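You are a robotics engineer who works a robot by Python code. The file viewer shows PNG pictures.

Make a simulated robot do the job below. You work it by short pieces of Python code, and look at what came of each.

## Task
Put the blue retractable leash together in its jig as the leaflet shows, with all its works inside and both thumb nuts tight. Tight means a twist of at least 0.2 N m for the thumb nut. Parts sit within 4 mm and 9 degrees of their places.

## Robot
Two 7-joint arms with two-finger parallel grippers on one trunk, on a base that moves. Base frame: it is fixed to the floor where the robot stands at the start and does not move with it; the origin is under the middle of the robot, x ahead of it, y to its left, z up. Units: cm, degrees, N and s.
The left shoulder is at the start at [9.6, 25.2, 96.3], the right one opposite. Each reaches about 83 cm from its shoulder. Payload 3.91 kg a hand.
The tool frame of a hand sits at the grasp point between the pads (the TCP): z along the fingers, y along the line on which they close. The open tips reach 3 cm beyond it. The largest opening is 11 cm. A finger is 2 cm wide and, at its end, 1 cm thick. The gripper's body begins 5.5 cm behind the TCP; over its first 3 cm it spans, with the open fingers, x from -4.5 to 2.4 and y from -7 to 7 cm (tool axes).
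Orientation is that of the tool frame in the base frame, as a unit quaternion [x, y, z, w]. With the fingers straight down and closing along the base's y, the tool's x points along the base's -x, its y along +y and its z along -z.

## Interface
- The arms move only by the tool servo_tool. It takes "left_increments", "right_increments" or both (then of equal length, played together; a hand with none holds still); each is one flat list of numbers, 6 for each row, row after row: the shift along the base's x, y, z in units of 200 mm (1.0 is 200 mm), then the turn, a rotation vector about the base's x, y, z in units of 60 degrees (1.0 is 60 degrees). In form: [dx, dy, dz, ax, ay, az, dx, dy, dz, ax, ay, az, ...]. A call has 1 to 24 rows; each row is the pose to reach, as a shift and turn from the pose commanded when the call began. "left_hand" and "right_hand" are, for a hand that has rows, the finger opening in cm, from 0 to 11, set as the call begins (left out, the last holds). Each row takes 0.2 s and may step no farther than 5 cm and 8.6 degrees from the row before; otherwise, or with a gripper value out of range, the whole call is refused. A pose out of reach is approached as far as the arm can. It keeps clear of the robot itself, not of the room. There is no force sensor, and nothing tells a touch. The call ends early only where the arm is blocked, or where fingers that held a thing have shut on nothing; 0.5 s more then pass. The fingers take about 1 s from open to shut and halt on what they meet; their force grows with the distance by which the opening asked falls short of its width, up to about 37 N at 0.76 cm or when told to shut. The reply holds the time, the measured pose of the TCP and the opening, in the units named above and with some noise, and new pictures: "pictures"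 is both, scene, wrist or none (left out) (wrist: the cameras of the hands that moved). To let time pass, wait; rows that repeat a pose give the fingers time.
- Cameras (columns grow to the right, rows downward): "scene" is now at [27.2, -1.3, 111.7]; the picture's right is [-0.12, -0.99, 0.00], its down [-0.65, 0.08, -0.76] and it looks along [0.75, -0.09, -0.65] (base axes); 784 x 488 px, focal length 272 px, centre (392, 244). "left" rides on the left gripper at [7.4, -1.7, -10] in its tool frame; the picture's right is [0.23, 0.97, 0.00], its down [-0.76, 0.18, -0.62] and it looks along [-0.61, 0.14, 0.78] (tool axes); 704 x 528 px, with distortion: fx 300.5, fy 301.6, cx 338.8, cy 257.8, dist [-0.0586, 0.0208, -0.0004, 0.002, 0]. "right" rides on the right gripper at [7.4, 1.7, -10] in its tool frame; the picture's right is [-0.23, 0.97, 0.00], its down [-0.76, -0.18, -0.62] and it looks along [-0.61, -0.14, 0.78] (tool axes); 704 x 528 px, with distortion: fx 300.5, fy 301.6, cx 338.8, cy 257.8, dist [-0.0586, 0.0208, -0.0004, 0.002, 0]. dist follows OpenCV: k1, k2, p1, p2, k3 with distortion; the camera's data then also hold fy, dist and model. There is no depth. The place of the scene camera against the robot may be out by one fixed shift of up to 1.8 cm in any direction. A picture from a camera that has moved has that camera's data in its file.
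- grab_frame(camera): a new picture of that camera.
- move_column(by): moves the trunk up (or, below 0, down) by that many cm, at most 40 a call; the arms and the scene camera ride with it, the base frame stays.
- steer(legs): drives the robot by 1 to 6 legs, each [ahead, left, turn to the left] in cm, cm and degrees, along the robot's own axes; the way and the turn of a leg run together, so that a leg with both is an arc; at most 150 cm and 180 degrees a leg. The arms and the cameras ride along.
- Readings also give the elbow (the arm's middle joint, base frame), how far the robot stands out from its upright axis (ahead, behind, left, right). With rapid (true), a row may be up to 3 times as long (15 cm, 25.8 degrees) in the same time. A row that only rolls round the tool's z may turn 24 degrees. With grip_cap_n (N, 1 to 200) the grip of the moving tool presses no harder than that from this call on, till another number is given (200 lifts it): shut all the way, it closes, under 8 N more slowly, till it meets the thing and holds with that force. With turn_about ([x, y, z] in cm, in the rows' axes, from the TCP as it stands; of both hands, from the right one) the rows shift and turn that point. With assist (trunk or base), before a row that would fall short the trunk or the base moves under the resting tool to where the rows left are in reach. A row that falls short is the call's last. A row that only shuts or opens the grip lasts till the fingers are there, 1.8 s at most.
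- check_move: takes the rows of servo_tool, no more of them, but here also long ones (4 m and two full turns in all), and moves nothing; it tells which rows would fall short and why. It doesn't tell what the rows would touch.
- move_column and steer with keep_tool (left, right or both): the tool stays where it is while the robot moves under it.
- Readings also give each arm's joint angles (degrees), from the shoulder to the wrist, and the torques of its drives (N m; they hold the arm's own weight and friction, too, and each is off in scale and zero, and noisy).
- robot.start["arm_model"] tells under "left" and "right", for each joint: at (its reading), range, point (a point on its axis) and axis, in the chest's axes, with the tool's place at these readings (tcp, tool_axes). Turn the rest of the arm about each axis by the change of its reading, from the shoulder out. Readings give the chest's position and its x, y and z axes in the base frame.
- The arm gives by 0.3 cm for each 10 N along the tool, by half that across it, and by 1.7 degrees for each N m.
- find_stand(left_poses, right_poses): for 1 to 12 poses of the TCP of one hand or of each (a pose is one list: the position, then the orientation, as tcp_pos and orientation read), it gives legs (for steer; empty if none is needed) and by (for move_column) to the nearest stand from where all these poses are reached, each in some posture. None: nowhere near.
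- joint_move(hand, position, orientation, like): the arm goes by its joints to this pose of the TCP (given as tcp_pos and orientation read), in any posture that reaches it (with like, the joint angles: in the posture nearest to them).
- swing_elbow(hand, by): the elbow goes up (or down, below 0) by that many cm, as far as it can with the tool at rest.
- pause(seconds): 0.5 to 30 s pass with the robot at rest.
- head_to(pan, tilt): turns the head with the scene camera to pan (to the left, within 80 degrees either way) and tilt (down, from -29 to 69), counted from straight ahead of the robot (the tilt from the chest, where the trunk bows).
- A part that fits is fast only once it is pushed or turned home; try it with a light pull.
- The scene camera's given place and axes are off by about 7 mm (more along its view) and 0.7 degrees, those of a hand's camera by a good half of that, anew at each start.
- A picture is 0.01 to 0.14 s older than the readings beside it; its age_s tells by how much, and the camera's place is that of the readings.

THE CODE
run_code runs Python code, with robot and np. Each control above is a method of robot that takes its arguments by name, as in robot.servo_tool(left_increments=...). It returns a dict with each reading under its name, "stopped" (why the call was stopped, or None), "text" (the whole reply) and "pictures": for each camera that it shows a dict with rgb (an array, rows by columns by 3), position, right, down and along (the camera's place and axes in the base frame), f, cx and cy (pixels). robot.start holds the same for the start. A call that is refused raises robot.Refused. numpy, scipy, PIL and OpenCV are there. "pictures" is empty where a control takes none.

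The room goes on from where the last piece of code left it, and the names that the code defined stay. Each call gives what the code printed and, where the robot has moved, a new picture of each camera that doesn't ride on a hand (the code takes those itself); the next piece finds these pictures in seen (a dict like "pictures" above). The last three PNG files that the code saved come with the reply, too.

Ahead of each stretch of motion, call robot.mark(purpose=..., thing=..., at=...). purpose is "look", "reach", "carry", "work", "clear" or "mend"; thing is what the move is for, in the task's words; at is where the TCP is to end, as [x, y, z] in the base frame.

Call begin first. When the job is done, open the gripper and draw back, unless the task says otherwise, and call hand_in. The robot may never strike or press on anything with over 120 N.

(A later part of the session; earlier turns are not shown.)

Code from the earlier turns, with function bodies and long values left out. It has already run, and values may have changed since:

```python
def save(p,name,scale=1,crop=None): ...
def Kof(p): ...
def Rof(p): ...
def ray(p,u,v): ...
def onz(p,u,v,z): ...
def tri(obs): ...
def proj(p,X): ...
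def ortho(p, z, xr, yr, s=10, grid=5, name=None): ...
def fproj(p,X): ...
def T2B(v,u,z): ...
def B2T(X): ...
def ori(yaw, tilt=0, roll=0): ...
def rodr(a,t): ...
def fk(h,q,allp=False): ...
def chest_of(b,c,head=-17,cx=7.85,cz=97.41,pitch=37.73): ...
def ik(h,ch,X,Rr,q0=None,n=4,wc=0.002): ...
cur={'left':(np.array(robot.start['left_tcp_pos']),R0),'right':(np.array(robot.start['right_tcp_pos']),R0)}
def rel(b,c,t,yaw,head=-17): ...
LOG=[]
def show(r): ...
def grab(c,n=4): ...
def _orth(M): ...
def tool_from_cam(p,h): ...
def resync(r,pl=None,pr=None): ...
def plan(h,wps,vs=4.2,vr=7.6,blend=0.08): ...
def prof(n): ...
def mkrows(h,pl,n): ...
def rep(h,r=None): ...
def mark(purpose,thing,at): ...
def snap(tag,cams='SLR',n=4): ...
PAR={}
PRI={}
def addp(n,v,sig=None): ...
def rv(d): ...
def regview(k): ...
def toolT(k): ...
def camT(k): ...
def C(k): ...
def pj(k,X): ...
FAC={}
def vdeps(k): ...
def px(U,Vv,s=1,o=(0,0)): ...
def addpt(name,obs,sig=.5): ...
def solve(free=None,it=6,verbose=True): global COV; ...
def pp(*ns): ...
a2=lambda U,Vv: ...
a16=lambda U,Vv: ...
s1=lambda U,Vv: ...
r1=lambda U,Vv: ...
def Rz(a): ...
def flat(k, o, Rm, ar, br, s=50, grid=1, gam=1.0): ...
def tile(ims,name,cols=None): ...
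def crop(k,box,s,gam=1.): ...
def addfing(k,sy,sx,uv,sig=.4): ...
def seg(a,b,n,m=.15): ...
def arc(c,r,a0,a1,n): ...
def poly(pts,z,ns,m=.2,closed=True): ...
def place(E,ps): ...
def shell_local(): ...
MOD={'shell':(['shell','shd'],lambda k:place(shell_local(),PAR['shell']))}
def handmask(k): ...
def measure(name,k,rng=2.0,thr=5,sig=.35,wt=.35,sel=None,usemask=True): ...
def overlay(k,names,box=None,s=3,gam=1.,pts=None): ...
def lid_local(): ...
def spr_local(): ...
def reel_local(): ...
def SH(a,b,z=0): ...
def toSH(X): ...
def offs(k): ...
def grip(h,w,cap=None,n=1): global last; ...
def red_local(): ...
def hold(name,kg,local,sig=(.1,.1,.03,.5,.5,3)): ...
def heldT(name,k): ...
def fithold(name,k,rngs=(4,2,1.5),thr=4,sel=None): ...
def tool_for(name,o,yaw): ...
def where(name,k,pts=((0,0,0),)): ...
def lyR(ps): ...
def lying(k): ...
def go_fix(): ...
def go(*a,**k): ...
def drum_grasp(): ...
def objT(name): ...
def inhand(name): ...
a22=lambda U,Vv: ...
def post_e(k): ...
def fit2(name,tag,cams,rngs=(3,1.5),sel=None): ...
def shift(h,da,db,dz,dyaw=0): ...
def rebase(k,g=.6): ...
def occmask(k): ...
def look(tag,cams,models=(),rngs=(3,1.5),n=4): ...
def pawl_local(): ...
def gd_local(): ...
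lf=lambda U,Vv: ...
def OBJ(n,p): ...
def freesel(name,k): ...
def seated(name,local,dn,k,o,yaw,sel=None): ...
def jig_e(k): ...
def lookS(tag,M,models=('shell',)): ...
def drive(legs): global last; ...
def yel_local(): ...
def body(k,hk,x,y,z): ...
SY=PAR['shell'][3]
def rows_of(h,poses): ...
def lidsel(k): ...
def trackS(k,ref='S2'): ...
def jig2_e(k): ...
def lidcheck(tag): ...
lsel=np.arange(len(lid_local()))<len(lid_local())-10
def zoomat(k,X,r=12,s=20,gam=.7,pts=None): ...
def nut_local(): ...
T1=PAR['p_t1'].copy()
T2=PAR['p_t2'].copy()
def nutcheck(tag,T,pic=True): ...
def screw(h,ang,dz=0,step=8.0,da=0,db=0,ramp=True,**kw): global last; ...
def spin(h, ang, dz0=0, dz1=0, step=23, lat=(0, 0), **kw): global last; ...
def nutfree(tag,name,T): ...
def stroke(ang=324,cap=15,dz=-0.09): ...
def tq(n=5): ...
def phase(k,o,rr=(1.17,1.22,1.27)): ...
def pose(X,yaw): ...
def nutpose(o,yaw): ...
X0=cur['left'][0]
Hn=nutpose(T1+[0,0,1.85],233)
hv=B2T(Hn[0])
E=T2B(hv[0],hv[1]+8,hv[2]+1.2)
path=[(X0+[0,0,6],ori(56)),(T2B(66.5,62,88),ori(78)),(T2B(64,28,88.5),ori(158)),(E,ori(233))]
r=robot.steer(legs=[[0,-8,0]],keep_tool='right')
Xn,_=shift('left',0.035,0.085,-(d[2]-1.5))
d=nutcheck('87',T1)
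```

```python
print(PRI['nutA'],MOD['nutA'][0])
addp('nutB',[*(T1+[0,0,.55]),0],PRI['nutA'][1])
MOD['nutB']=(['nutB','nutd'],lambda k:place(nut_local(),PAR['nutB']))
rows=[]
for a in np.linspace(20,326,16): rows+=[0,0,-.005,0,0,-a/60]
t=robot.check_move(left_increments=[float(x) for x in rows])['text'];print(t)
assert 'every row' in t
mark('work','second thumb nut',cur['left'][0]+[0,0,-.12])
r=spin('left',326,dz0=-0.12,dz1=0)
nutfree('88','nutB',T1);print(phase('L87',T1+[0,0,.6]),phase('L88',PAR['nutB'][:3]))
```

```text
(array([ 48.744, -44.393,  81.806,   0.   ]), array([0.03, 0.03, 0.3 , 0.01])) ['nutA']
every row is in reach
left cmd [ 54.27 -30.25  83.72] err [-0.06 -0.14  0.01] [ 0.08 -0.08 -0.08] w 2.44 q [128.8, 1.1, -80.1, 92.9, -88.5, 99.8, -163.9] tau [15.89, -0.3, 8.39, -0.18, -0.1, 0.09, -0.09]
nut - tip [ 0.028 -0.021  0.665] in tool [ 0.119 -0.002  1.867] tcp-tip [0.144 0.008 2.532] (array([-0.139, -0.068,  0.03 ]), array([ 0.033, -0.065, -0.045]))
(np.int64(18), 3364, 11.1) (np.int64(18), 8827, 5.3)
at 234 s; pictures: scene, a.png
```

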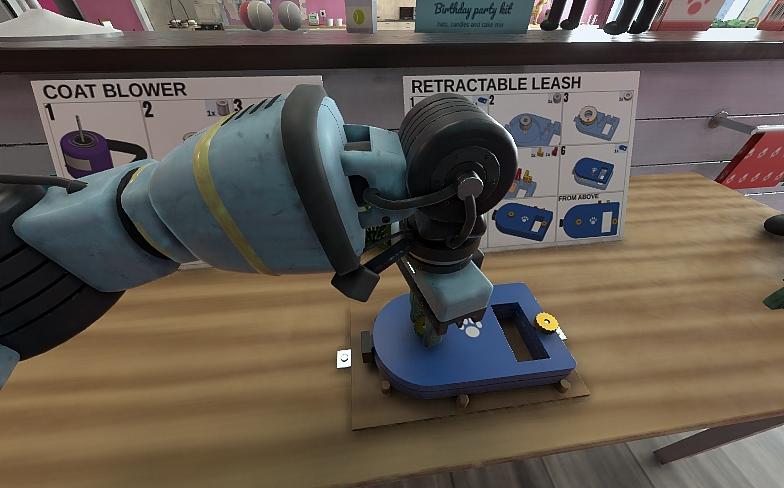

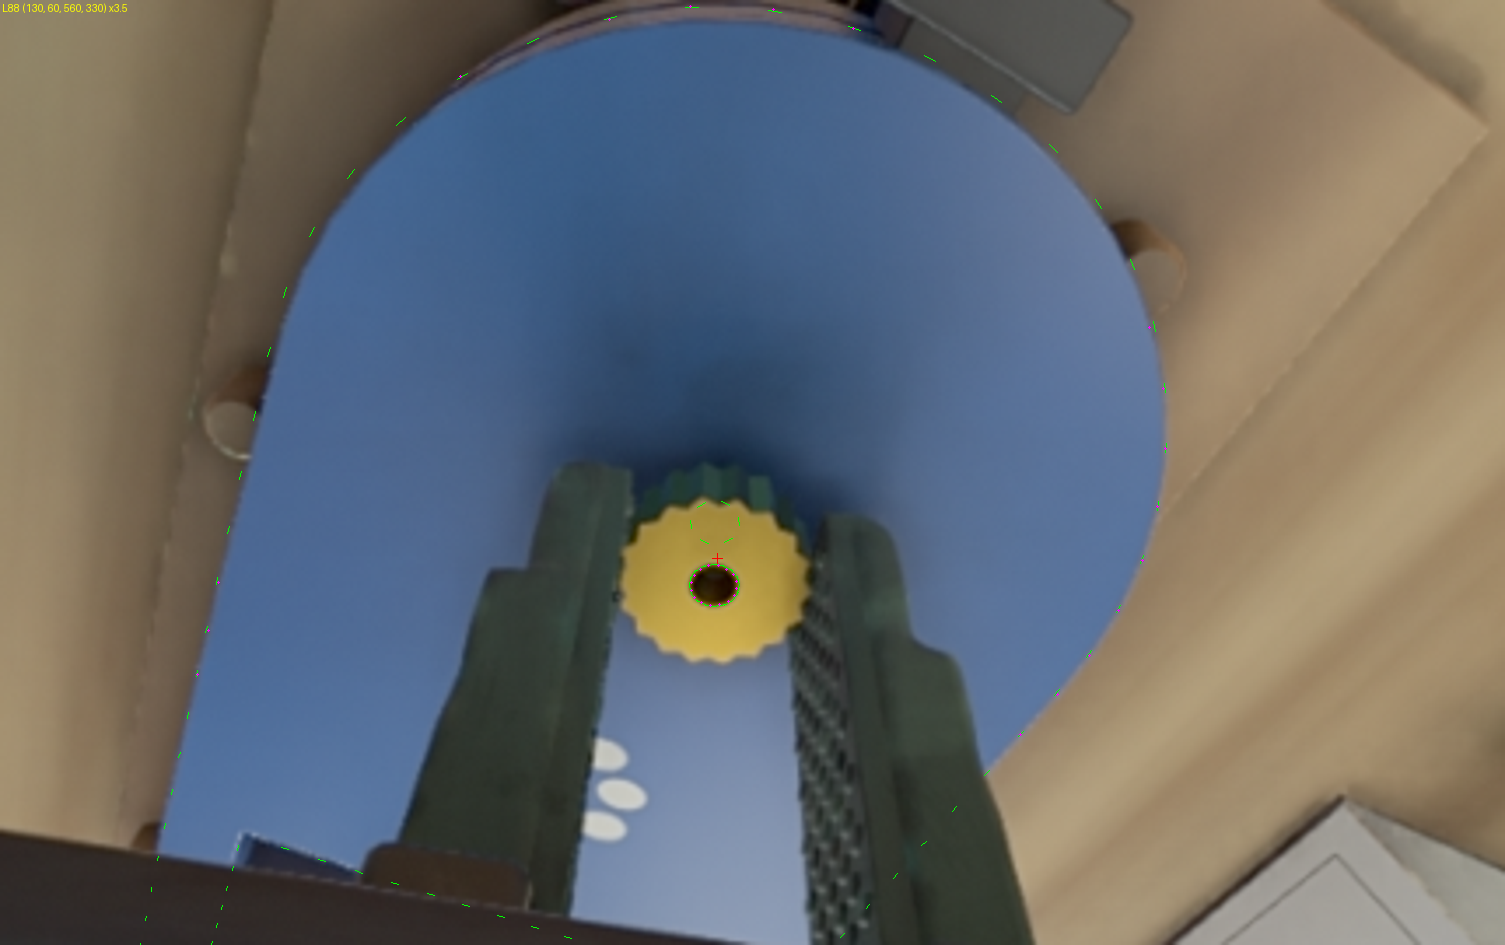

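```python
def nutfit(k,name,T,init=None):
    n='v_'+k
    addp(n,np.zeros(6),[.2,.2,.06,.12,.12,.15])
    if init is not None: PAR[n][:]=init
    E=MOD['lid2'][1](k);uv=pj(k,E[:,:3]);s2=lsel&(uv[:,1]>90)
    for rng,s in ((5,s2),(3,s2),(2,s2),(1.5,lsel),(1.2,lsel)):
        m=measure('lid2',k,rng,sel=s);solve(free=[n],verbose=False)
    PAR[name][:3]=toolT(k)[0]+toolT(k)[1]@np.array([0,0,2.1])
    for rng in (4,3,1.5): measure(name,k,rng,usemask=False,wt=.7);solve(free=[name],verbose=False)
    del FAC[(name,k)]
    X,Rm=toolT(k);print(k,m,'nut - tip',(Rz(SY).T@(PAR[name][:3]-T)).round(3),'in tool',(Rm.T@(PAR[name][:3]-X)).round(3),'tcp-tip',(Rz(SY).T@(X-T)).round(3),offs(k),'phase',phase(k,PAR[name][:3])[1:])
    overlay(k,['lid2',name],(130,40,560,330),3.5,.7,pts=[T]).save('a.png')
nutfit('L87','nutB',T1);nutfit('L88','nutB',T1)
```

```text
L87 32 nut - tip [ 0.    -0.056  0.705] in tool [0.051 0.009 1.97 ] tcp-tip [ 0.039 -0.083  2.675] (array([-0.196,  0.059,  0.054]), array([-0.169,  0.013, -0.035])) phase (7205, 11.2)
L88 31 nut - tip [ 0.035 -0.048  0.536] in tool [0.005 0.021 2.044] tcp-tip [ 0.047 -0.071  2.58 ] (array([-0.186,  0.048,  0.078]), array([ 0.024, -0.123,  0.078])) phase (8392, 5.4)
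at 234 s; pictures: a.png
```

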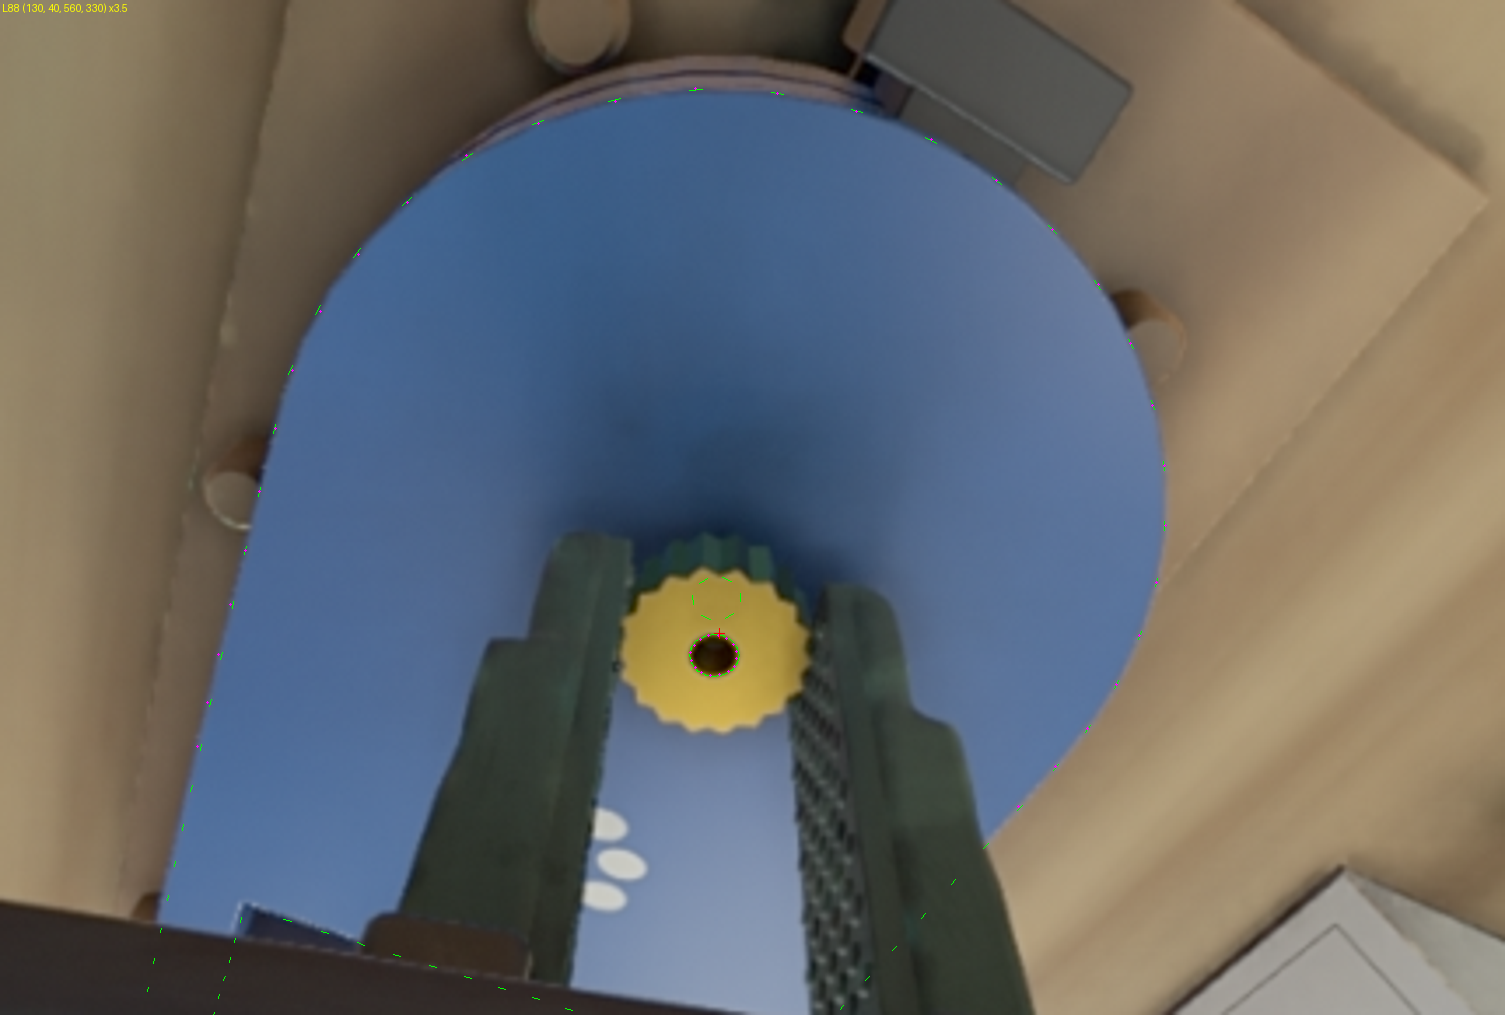

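```python
mark('work','second thumb nut',cur['left'][0]+[0,0,-.16])
for tag in ('89','90'):
    r=stroke(326,cap=15,dz=-.08)
    assert not r['stopped']
    look(tag,'L');nutfit('L'+tag,'nutB',T1)
    if r['left_joint torques'][6]<-.2: break
```

```text
left cmd [ 54.27 -30.25  83.72] err [-0.06 -0.14  0.01] [ 0.08 -0.08 -0.08] w 3.77 q [128.8, 1.1, -80.1, 92.9, -88.5, 99.8, -164.0] tau [16.2, -0.06, 8.43, -0.36, -0.02, -0.02, 0.02]
left cmd [ 54.27 -30.25  83.72] err [-0.08 -0.04  0.01] [ 0.15 -0.05 -0.02] w 3.77 q [135.3, 1.9, -87.2, 92.9, -82.2, 92.7, 161.4] tau [16.46, 1.48, 8.21, -0.98, -0.13, -0.1, 0.01]
left cmd [ 54.27 -30.25  83.72] err [-0.09 -0.03  0.01] [ 0.15 -0.05 -0.02] w 2.54 q [135.3, 1.9, -87.2, 93.0, -82.2, 92.7, 161.4] tau [15.99, 1.15, 8.55, -1.03, -0.04, -0.02, -0.03]
left cmd [ 54.27 -30.25  83.64] err [-0.08  0.07  0.05] [ 0.16 -0.   -0.08] w 2.52 q [128.6, 1.1, -80.3, 92.9, -88.6, 99.9, -164.1] tau [15.74, -0.29, 8.54, -0.38, -0.08, 0.05, -0.06]
L89 30 nut - tip [ 0.032 -0.043  0.44 ] in tool [-0.074  0.02   2.002] tcp-tip [-0.03  -0.078  2.442] (array([-0.171,  0.124,  0.02 ]), array([ 0.176, -0.011,  0.046])) phase (8874, 0.1)
left cmd [ 54.27 -30.25  83.64] err [-0.08  0.07  0.04] [ 0.16 -0.   -0.08] w 3.8 q [128.6, 1.1, -80.3, 92.9, -88.6, 99.9, -164.1] tau [16.2, 0.09, 8.48, -0.22, 0.0, 0.0, -0.01]
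left cmd [ 54.27 -30.25  83.64] err [-0.1   0.07  0.07] [-0.15  0.05 -0.02] w 3.8 q [135.2, 2.0, -86.7, 93.2, -82.4, 93.1, 161.6] tau [16.52, 1.45, 8.39, -1.14, -0.12, -0.09, 0.02]
left cmd [ 54.27 -30.25  83.64] err [-0.04  0.06  0.08] [-0.15  0.05 -0.02] w 2.51 q [135.2, 2.0, -86.7, 93.0, -82.4, 93.1, 161.5] tau [15.86, 1.19, 8.71, -1.17, 0.06, 0.03, -0.07]
left cmd [ 54.27 -30.25  83.56] err [-0.08 -0.01  0.04] [-0.  -0.  -0.4] w 2.46 q [129.0, 1.2, -80.6, 92.9, -88.3, 99.3, -164.4] tau [15.74, 1.66, 8.08, -0.16, -0.11, 0.55, -0.07]
L90 29 nut - tip [ 0.028 -0.051  0.367] in tool [0.045 0.015 2.037] tcp-tip [ 0.073 -0.054  2.405] (array([-0.177,  0.018,  0.063]), array([-0.047,  0.05 , -0.283])) phase (8516, 19.1)
at 253 s; pictures: scene, a.png
```

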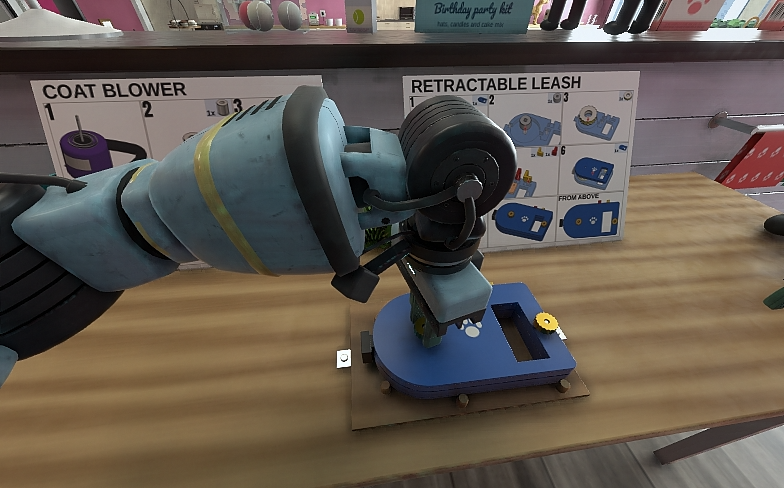

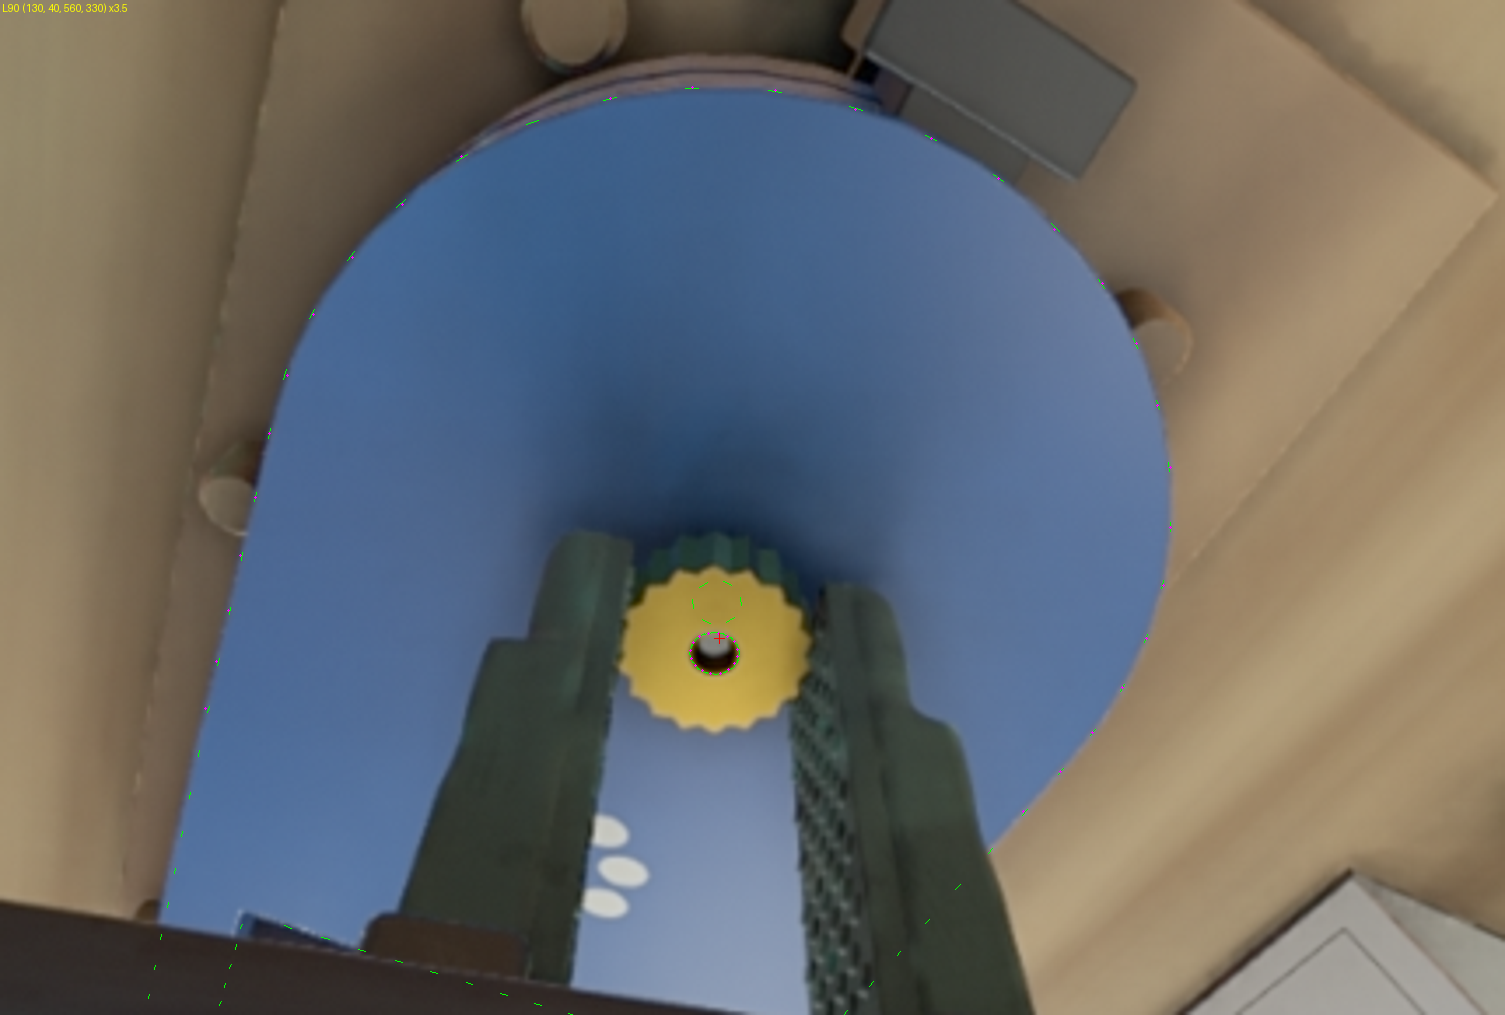

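```python
mark('work','second thumb nut',cur['left'][0]+[0,0,-.07])
r=stroke(326,cap=15,dz=-.07)
look('91','L');nutfit('L91','nutB',T1)
```

```text
left cmd [ 54.27 -30.25  83.56] err [-0.03  0.15  0.06] [-0.   -0.   -0.16] w 3.77 q [128.9, 1.4, -80.5, 93.1, -88.3, 99.4, -164.1] tau [16.04, 0.1, 8.48, -0.34, 0.01, -0.01, 0.02]
left cmd [ 54.27 -30.25  83.56] err [-0.03  0.13  0.03] [-0.   -0.26 -0.02] w 3.77 q [134.6, 1.9, -86.7, 93.1, -83.1, 93.2, 161.5] tau [16.41, 0.74, 8.4, -1.03, -0.03, 0.0, 0.02]
left cmd [ 54.27 -30.25  83.56] err [-0.05  0.14  0.03] [-0.   -0.26 -0.02] w 2.46 q [134.6, 1.9, -86.7, 93.1, -83.1, 93.2, 161.6] tau [16.12, 1.18, 8.6, -0.91, -0.06, -0.04, -0.03]
left cmd [ 54.27 -30.25  83.49] err [ 0.01  0.02 -0.03] [ 0.07 -0.25 -0.08] w 2.45 q [128.4, 1.1, -80.3, 93.1, -88.9, 99.8, -164.1] tau [15.78, -0.11, 8.55, -0.15, 0.01, 0.04, -0.06]
L91 30 nut - tip [ 0.025 -0.052  0.257] in tool [-0.027  0.018  2.04 ] tcp-tip [ 0.009 -0.082  2.297] (array([-0.186,  0.088,  0.025]), array([ 0.123, -0.23 , -0.045])) phase (8395, 13.0)
at 262 s; pictures: scene, a.png
```

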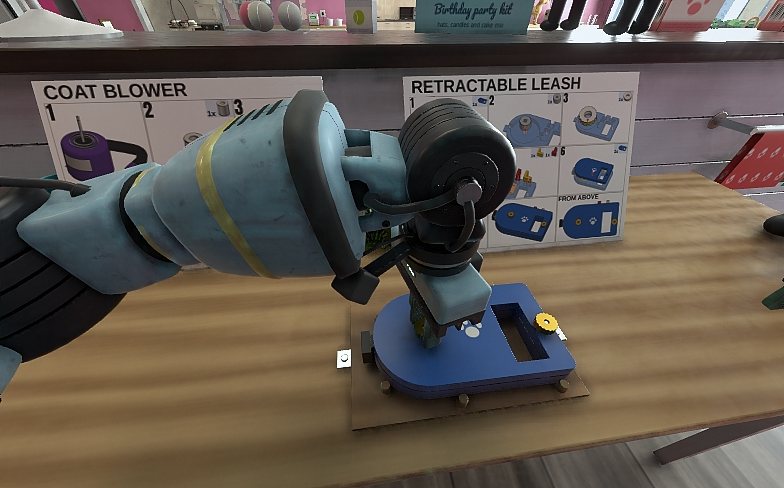

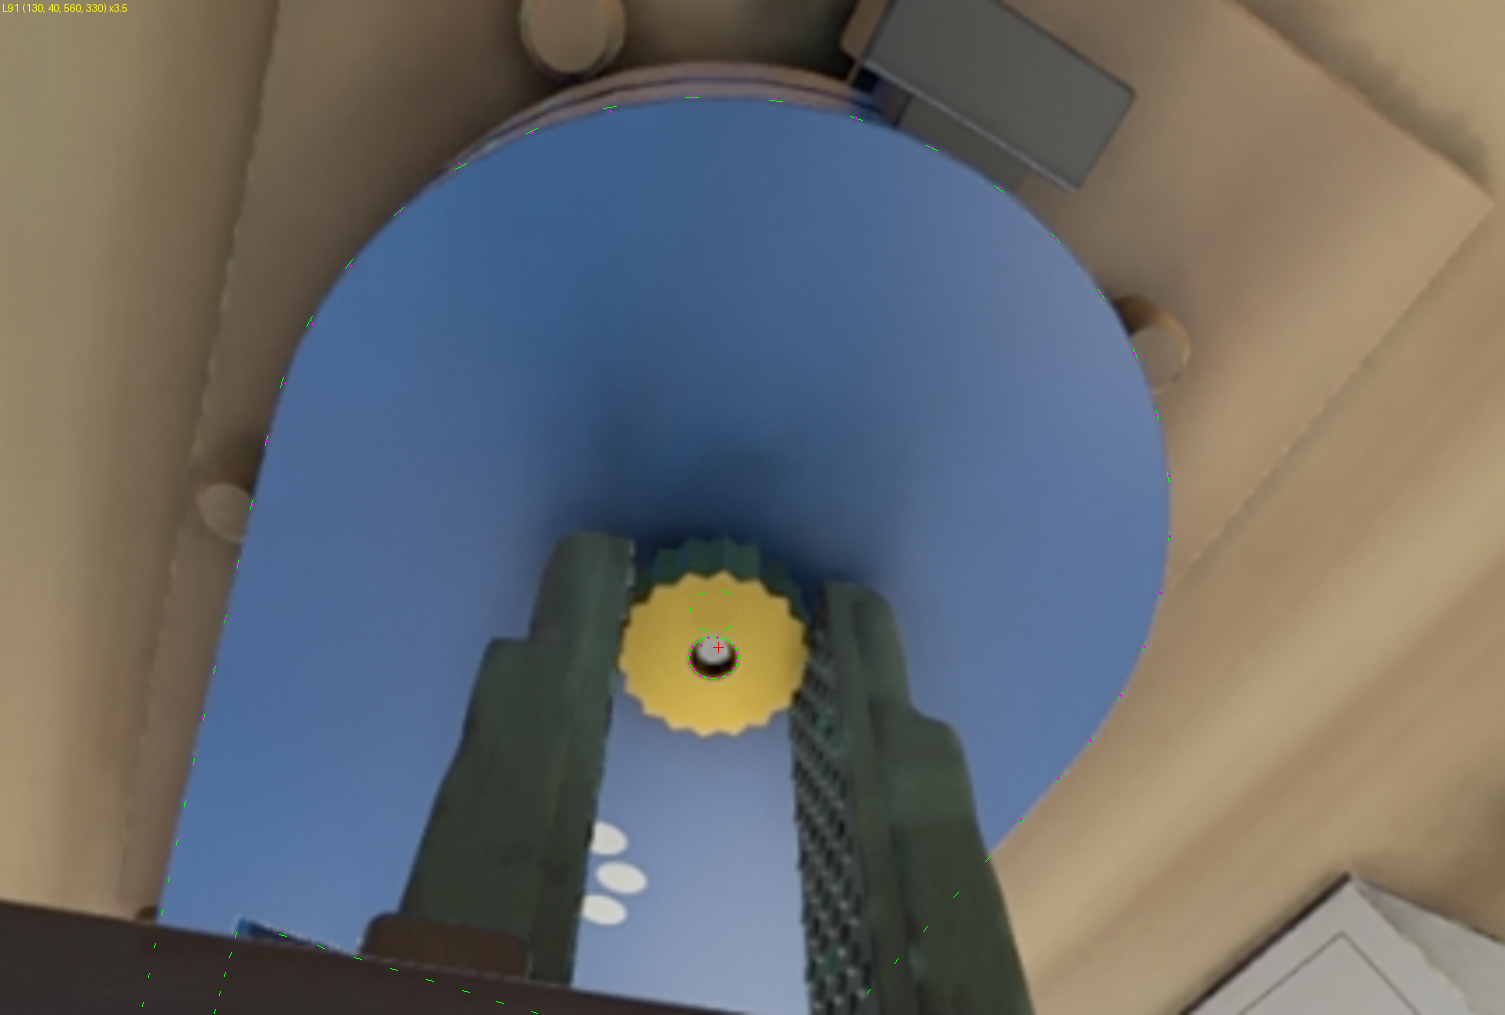

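```python
mark('work','second thumb nut',cur['left'][0])
grip('left',3.8)
spin('left',-226)
grip('left',0,cap=200)
tot=0
while tot<=206:
    r=screw('left',20,dz=0,step=10,ramp=False);tot+=20
    t7=r['left_joint torques'][6]
    if t7<-0.38 or r['stopped']: break
print('turned',tot)
look('92','L');nutfit('L92','nutB',T1)
```

```text
left cmd [ 54.27 -30.25  83.49] err [ 0.01  0.03 -0.03] [ 0.08 -0.08 -0.08] w 3.86 q [128.4, 1.1, -80.3, 93.1, -88.9, 99.8, -164.2] tau [16.21, 0.02, 8.36, -0.16, -0.01, -0.02, 0.03]
left cmd [ 54.27 -30.25  83.49] err [ 0.05  0.06 -0.01] [-0.09 -0.21  0.08] w 3.86 q [131.8, 1.9, -84.1, 93.3, -85.7, 95.7, 61.8] tau [16.62, 0.71, 8.64, -0.91, -0.03, -0.02, -0.06]
left cmd [ 54.27 -30.25  83.49] err [-0.    0.02 -0.01] [-0.15 -0.06 -0.03] w 2.49 q [131.7, 1.8, -84.1, 93.3, -85.7, 95.6, 61.8] tau [16.67, 0.82, 8.04, -1.14, -0.22, 0.38, 0.01]
left cmd [ 54.27 -30.25  83.49] err [ 0.01  0.03 -0.01] [-0.25  0.03 -0.25] w 2.49 q [131.2, 1.8, -83.5, 93.2, -86.1, 96.2, 41.6] tau [15.83, 0.17, 8.69, -0.76, -0.13, 0.12, -0.07]
left cmd [ 54.27 -30.25  83.49] err [ 0.02  0.03 -0.02] [-0.25  0.07 -0.  ] w 2.49 q [130.7, 1.7, -83.0, 93.1, -86.4, 96.6, 21.8] tau [15.93, -0.13, 8.77, -0.63, -0.1, -0.01, -0.08]
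left cmd [ 54.27 -30.25  83.49] err [ 0.03  0.02 -0.02] [-0.14  0.18 -0.25] w 2.49 q [130.3, 1.6, -82.6, 93.1, -86.8, 97.1, 1.6] tau [15.92, -0.23, 8.66, -0.68, -0.11, -0.04, -0.07]
left cmd [ 54.27 -30.25  83.49] err [ 0.03  0.02 -0.03] [-0.05  0.1  -0.28] w 2.49 q [129.9, 1.6, -82.2, 93.0, -87.1, 97.6, -18.5] tau [15.91, -0.2, 8.78, -0.5, -0.08, 0.06, -0.06]
left cmd [ 54.27 -30.25  83.49] err [ 0.04  0.01 -0.03] [ 0.04  0.25 -0.23] w 2.49 q [129.6, 1.5, -81.9, 92.9, -87.4, 98.0, -38.4] tau [15.63, -0.18, 8.46, -0.51, -0.06, 0.01, -0.06]
left cmd [ 54.27 -30.25  83.49] err [ 0.04 -0.   -0.04] [ 0.07  0.35 -0.14] w 2.49 q [129.3, 1.4, -81.6, 92.8, -87.7, 98.4, -58.5] tau [15.74, -0.29, 8.74, -0.49, -0.05, -0.05, -0.08]
left cmd [ 54.27 -30.25  83.49] err [ 0.04 -0.01 -0.04] [ 0.12  0.11 -0.11] w 2.49 q [129.0, 1.3, -81.3, 92.8, -88.0, 98.7, -78.3] tau [15.94, -0.14, 8.5, -0.3, -0.01, -0.07, -0.16]
left cmd [ 54.27 -30.25  83.49] err [ 0.04 -0.01 -0.05] [0.28 0.17 0.29] w 2.49 q [128.8, 1.2, -81.1, 92.8, -88.2, 99.0, -97.9] tau [15.81, -0.17, 8.78, -0.03, -0.05, -0.02, -0.35]
left cmd [ 54.27 -30.25  83.49] err [ 0.03 -0.01 -0.04] [0.05 0.11 0.48] w 2.42 q [128.6, 1.3, -80.8, 92.9, -88.5, 99.2, -117.7] tau [15.84, 1.02, 8.44, 0.15, -0.03, 0.41, -0.41]
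turned 180
L92 47 nut - tip [0.    0.008 0.326] in tool [ 0.064 -0.     1.983] tcp-tip [0.028 0.071 2.308] (array([-0.045,  0.025,  0.036]), array([-0.027,  0.235,  0.833])) phase (7707, 10.1)
at 273 s; pictures: scene, a.png
```

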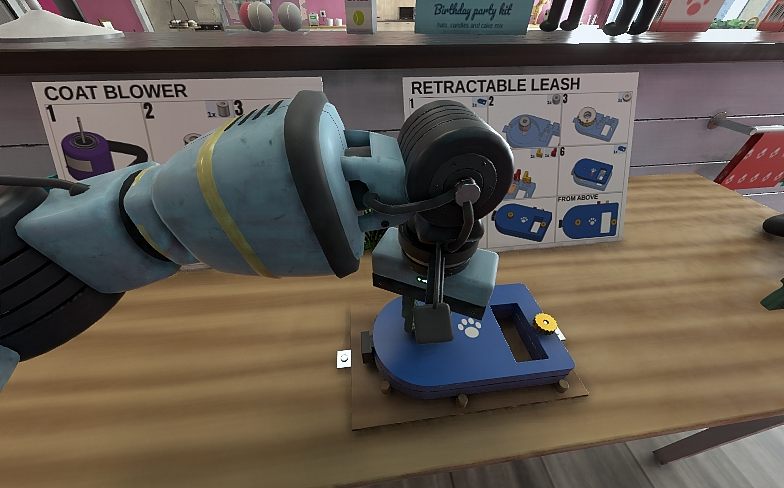

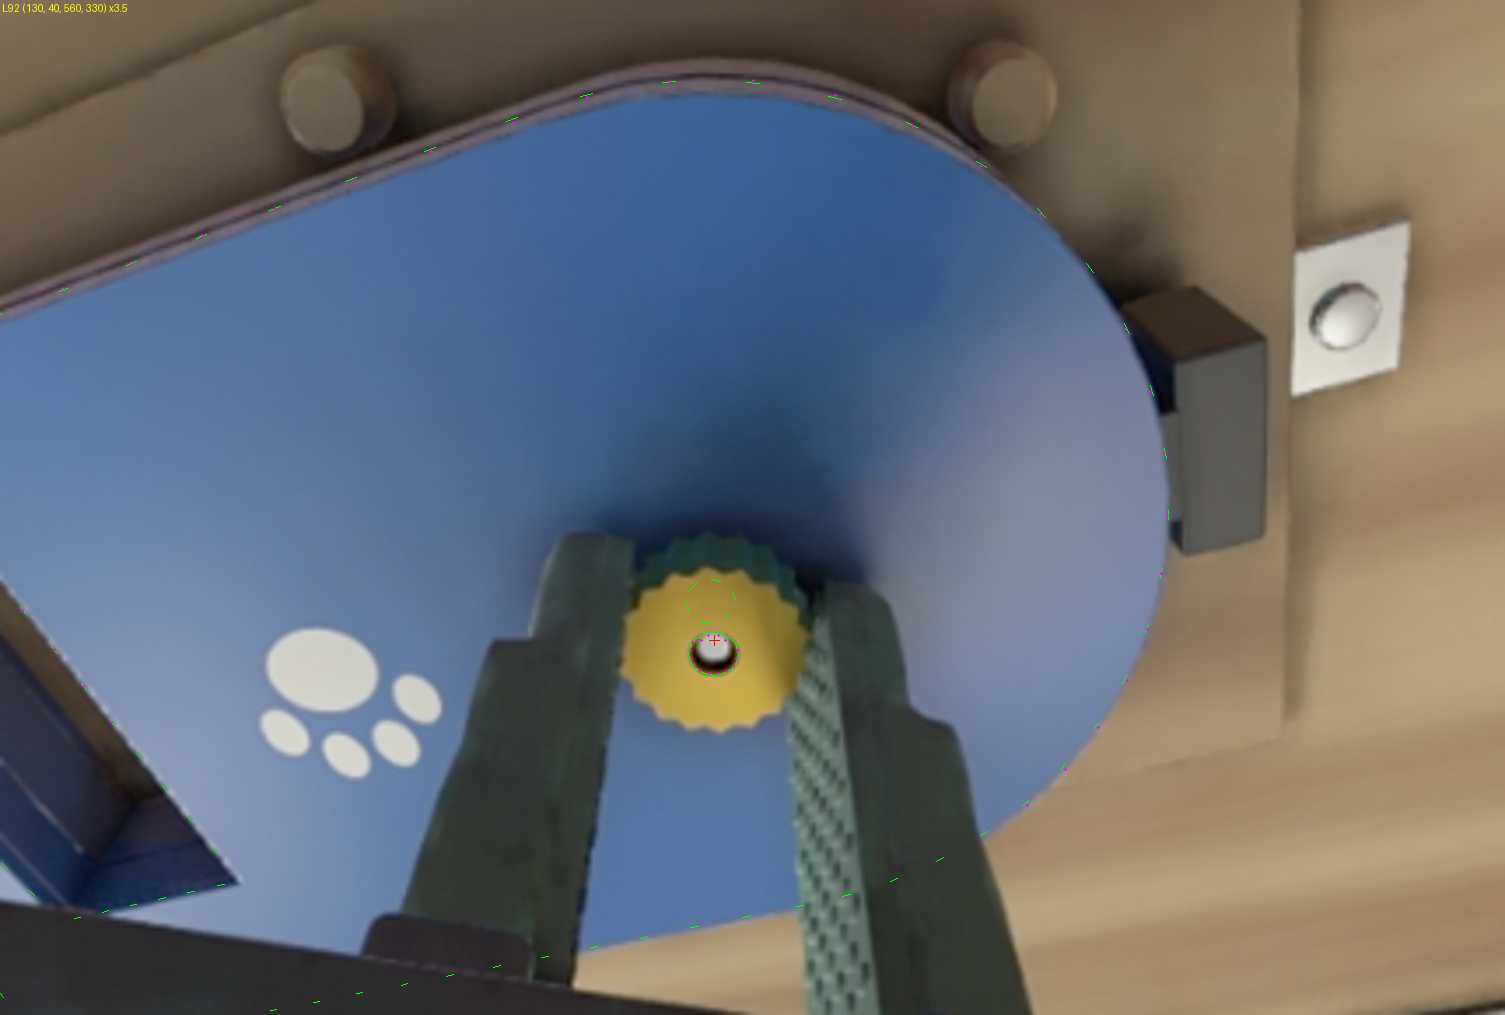

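```python
T=[robot.pause(seconds=.5)['left_joint torques'][6] for i in range(3)];print(T,np.mean(T))
```

```text
[-0.29, -0.19, -0.21] -0.22999999999999998
at 275 s; pictures: scene
```

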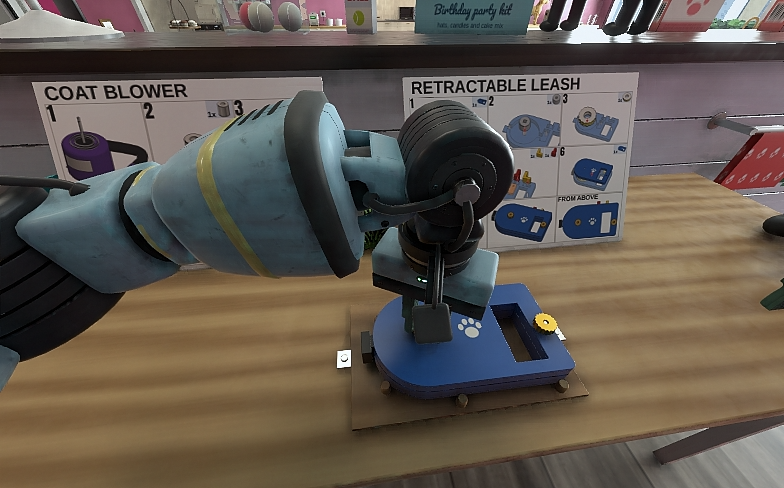

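```python
tot=0
while tot<40:
    r=screw('left',14,dz=0,step=7,ramp=False);tot+=14
    t7=r['left_joint torques'][6]
    if t7<-0.46 or r['stopped']: break
print('turned',tot)
look('93','L')
for k in ('L92','L93'): nutfit(k,'nutB',T1,init=np.array([-.19,.0,.05,0,0,0]))
```

```text
left cmd [ 54.27 -30.25  83.49] err [-0.    0.04 -0.04] [-0.14  0.21  0.64] w 2.43 q [128.3, 1.5, -80.6, 93.2, -88.6, 99.1, -131.4] tau [16.14, 1.21, 8.18, -0.05, -0.21, 0.65, -0.48]
turned 14
L92 46 nut - tip [0.012 0.003 0.295] in tool [0.036 0.007 2.025] tcp-tip [0.032 0.039 2.32 ] (array([-0.077,  0.031,  0.048]), array([-0.02 ,  0.239,  0.519])) phase (7624, 9.7)
L93 29 nut - tip [-0.016  0.011  0.154] in tool [-0.019  0.01   2.043] tcp-tip [-0.03  -0.004  2.197] (array([-0.099,  0.102, -0.075]), array([-0.159,  0.214,  0.908])) phase (7578, 0.3)
at 276 s; pictures: scene, a.png
```

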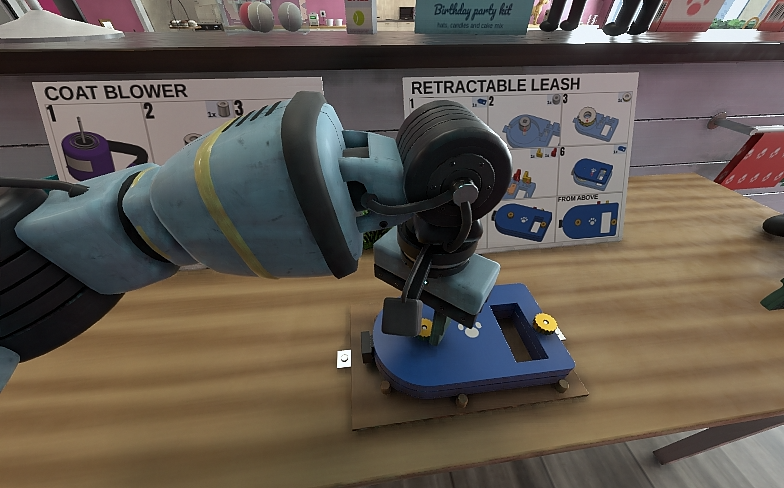

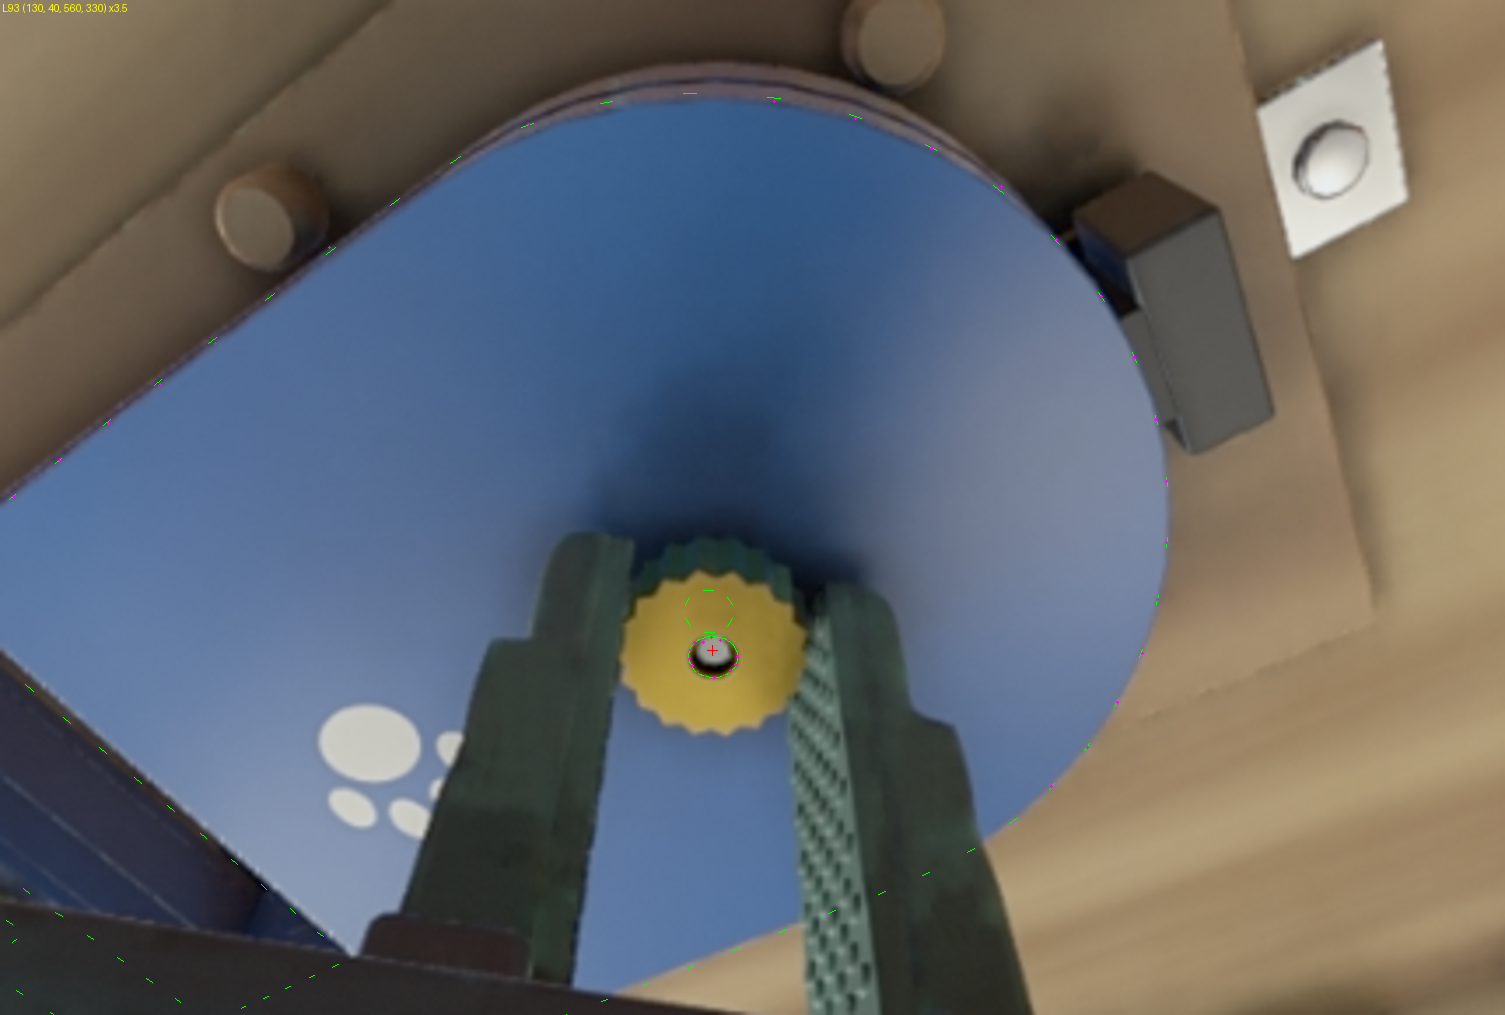

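```python
X0,Rc=cur['left'];E=T2B(56,8,95)
mark('clear','blue retractable leash',E)
grip('left',4.4)
go(left=[(X0+[0,0,5],Rc),(E,Rc)],vs=3.2)
look('94','SL')
overlay('S94',[],(320,260,620,440),5,.75).save('a.png')
overlay('S82',[],(445,65,690,260),6,.8).save('b.png')
overlay('L94',[],(0,0,704,400),2.2,.75).save('c.png')
```

```text
left cmd [ 54.27 -30.25  83.49] err [-0.02  0.02  0.1 ] [0.22 0.14 0.07] w 4.44 q [128.4, 1.3, -80.7, 92.9, -88.6, 99.4, -132.1] tau [15.85, 0.31, 8.68, 0.02, -0.03, -0.09, -0.08]
left cmd [55.89 -8.72 95.  ] err [-0.01  0.1   0.  ] [0.16 0.04 0.07] w 4.44 q [145.7, 37.4, -76.4, 120.3, -64.5, 103.2, -136.4] tau [13.6, -0.88, 6.99, -2.77, 0.07, 0.05, 0.0]
Traceback (most recent call last):
  File "code34", line 6, in occmask
    X=MOD[n][1](k)[:,:3];c=X.mean(0);X=c+(X-c)*1.08;X=np.vstack([X,X-[0,0,hgt]])
      ~~~~~~~~~^^^
  File "code76", line 5, in <lambda>
    MOD['h_nutbody']=([],lambda k:arc(heldT(NUT,k)[0],1.35,0,340,18));NUT='nut'
                                      ~~~~~^^^^^^^
  File "code17", line 12, in heldT
    k=HELD[name][0]+k[1:];X,Rm=toolT(k);o,A=inhand(name);return X+Rm@o,Rm@A
                               ~~~~~^^^
  File "code11", line 17, in toolT
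    X,Rm=V[k]['T0'];d=PAR['v_'+k];return X+d[:3],rv(d[3:])@Rm
         ~~~~^^^^^^
KeyError: 'T0'
at 279 s; pictures: scene
```

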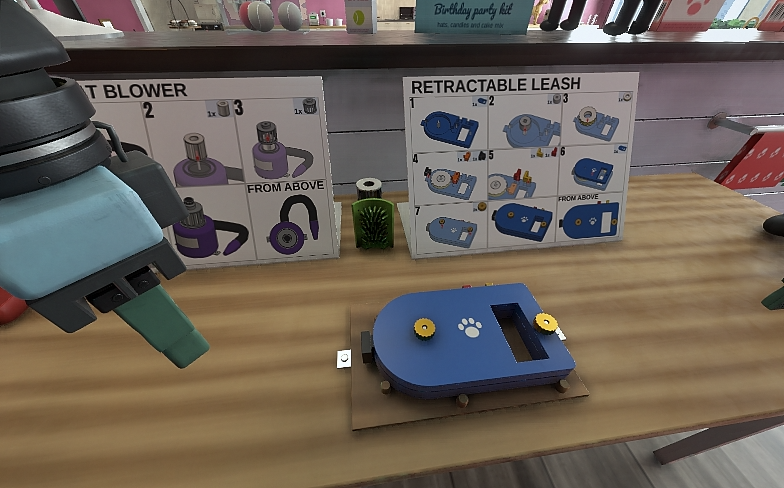

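```python
regview('L94')
overlay('S94',[],(320,260,620,440),5,.75,pts=[T1+[0,0,.2],T2+[0,0,.2]]).save('a.png')
overlay('S94',[],(398,65,645,260),6,.8).save('b.png')
overlay('L94',[],(0,0,704,400),2.2,.75).save('c.png')
```

```text
at 279 s; pictures: a.png, b.png, c.png
```

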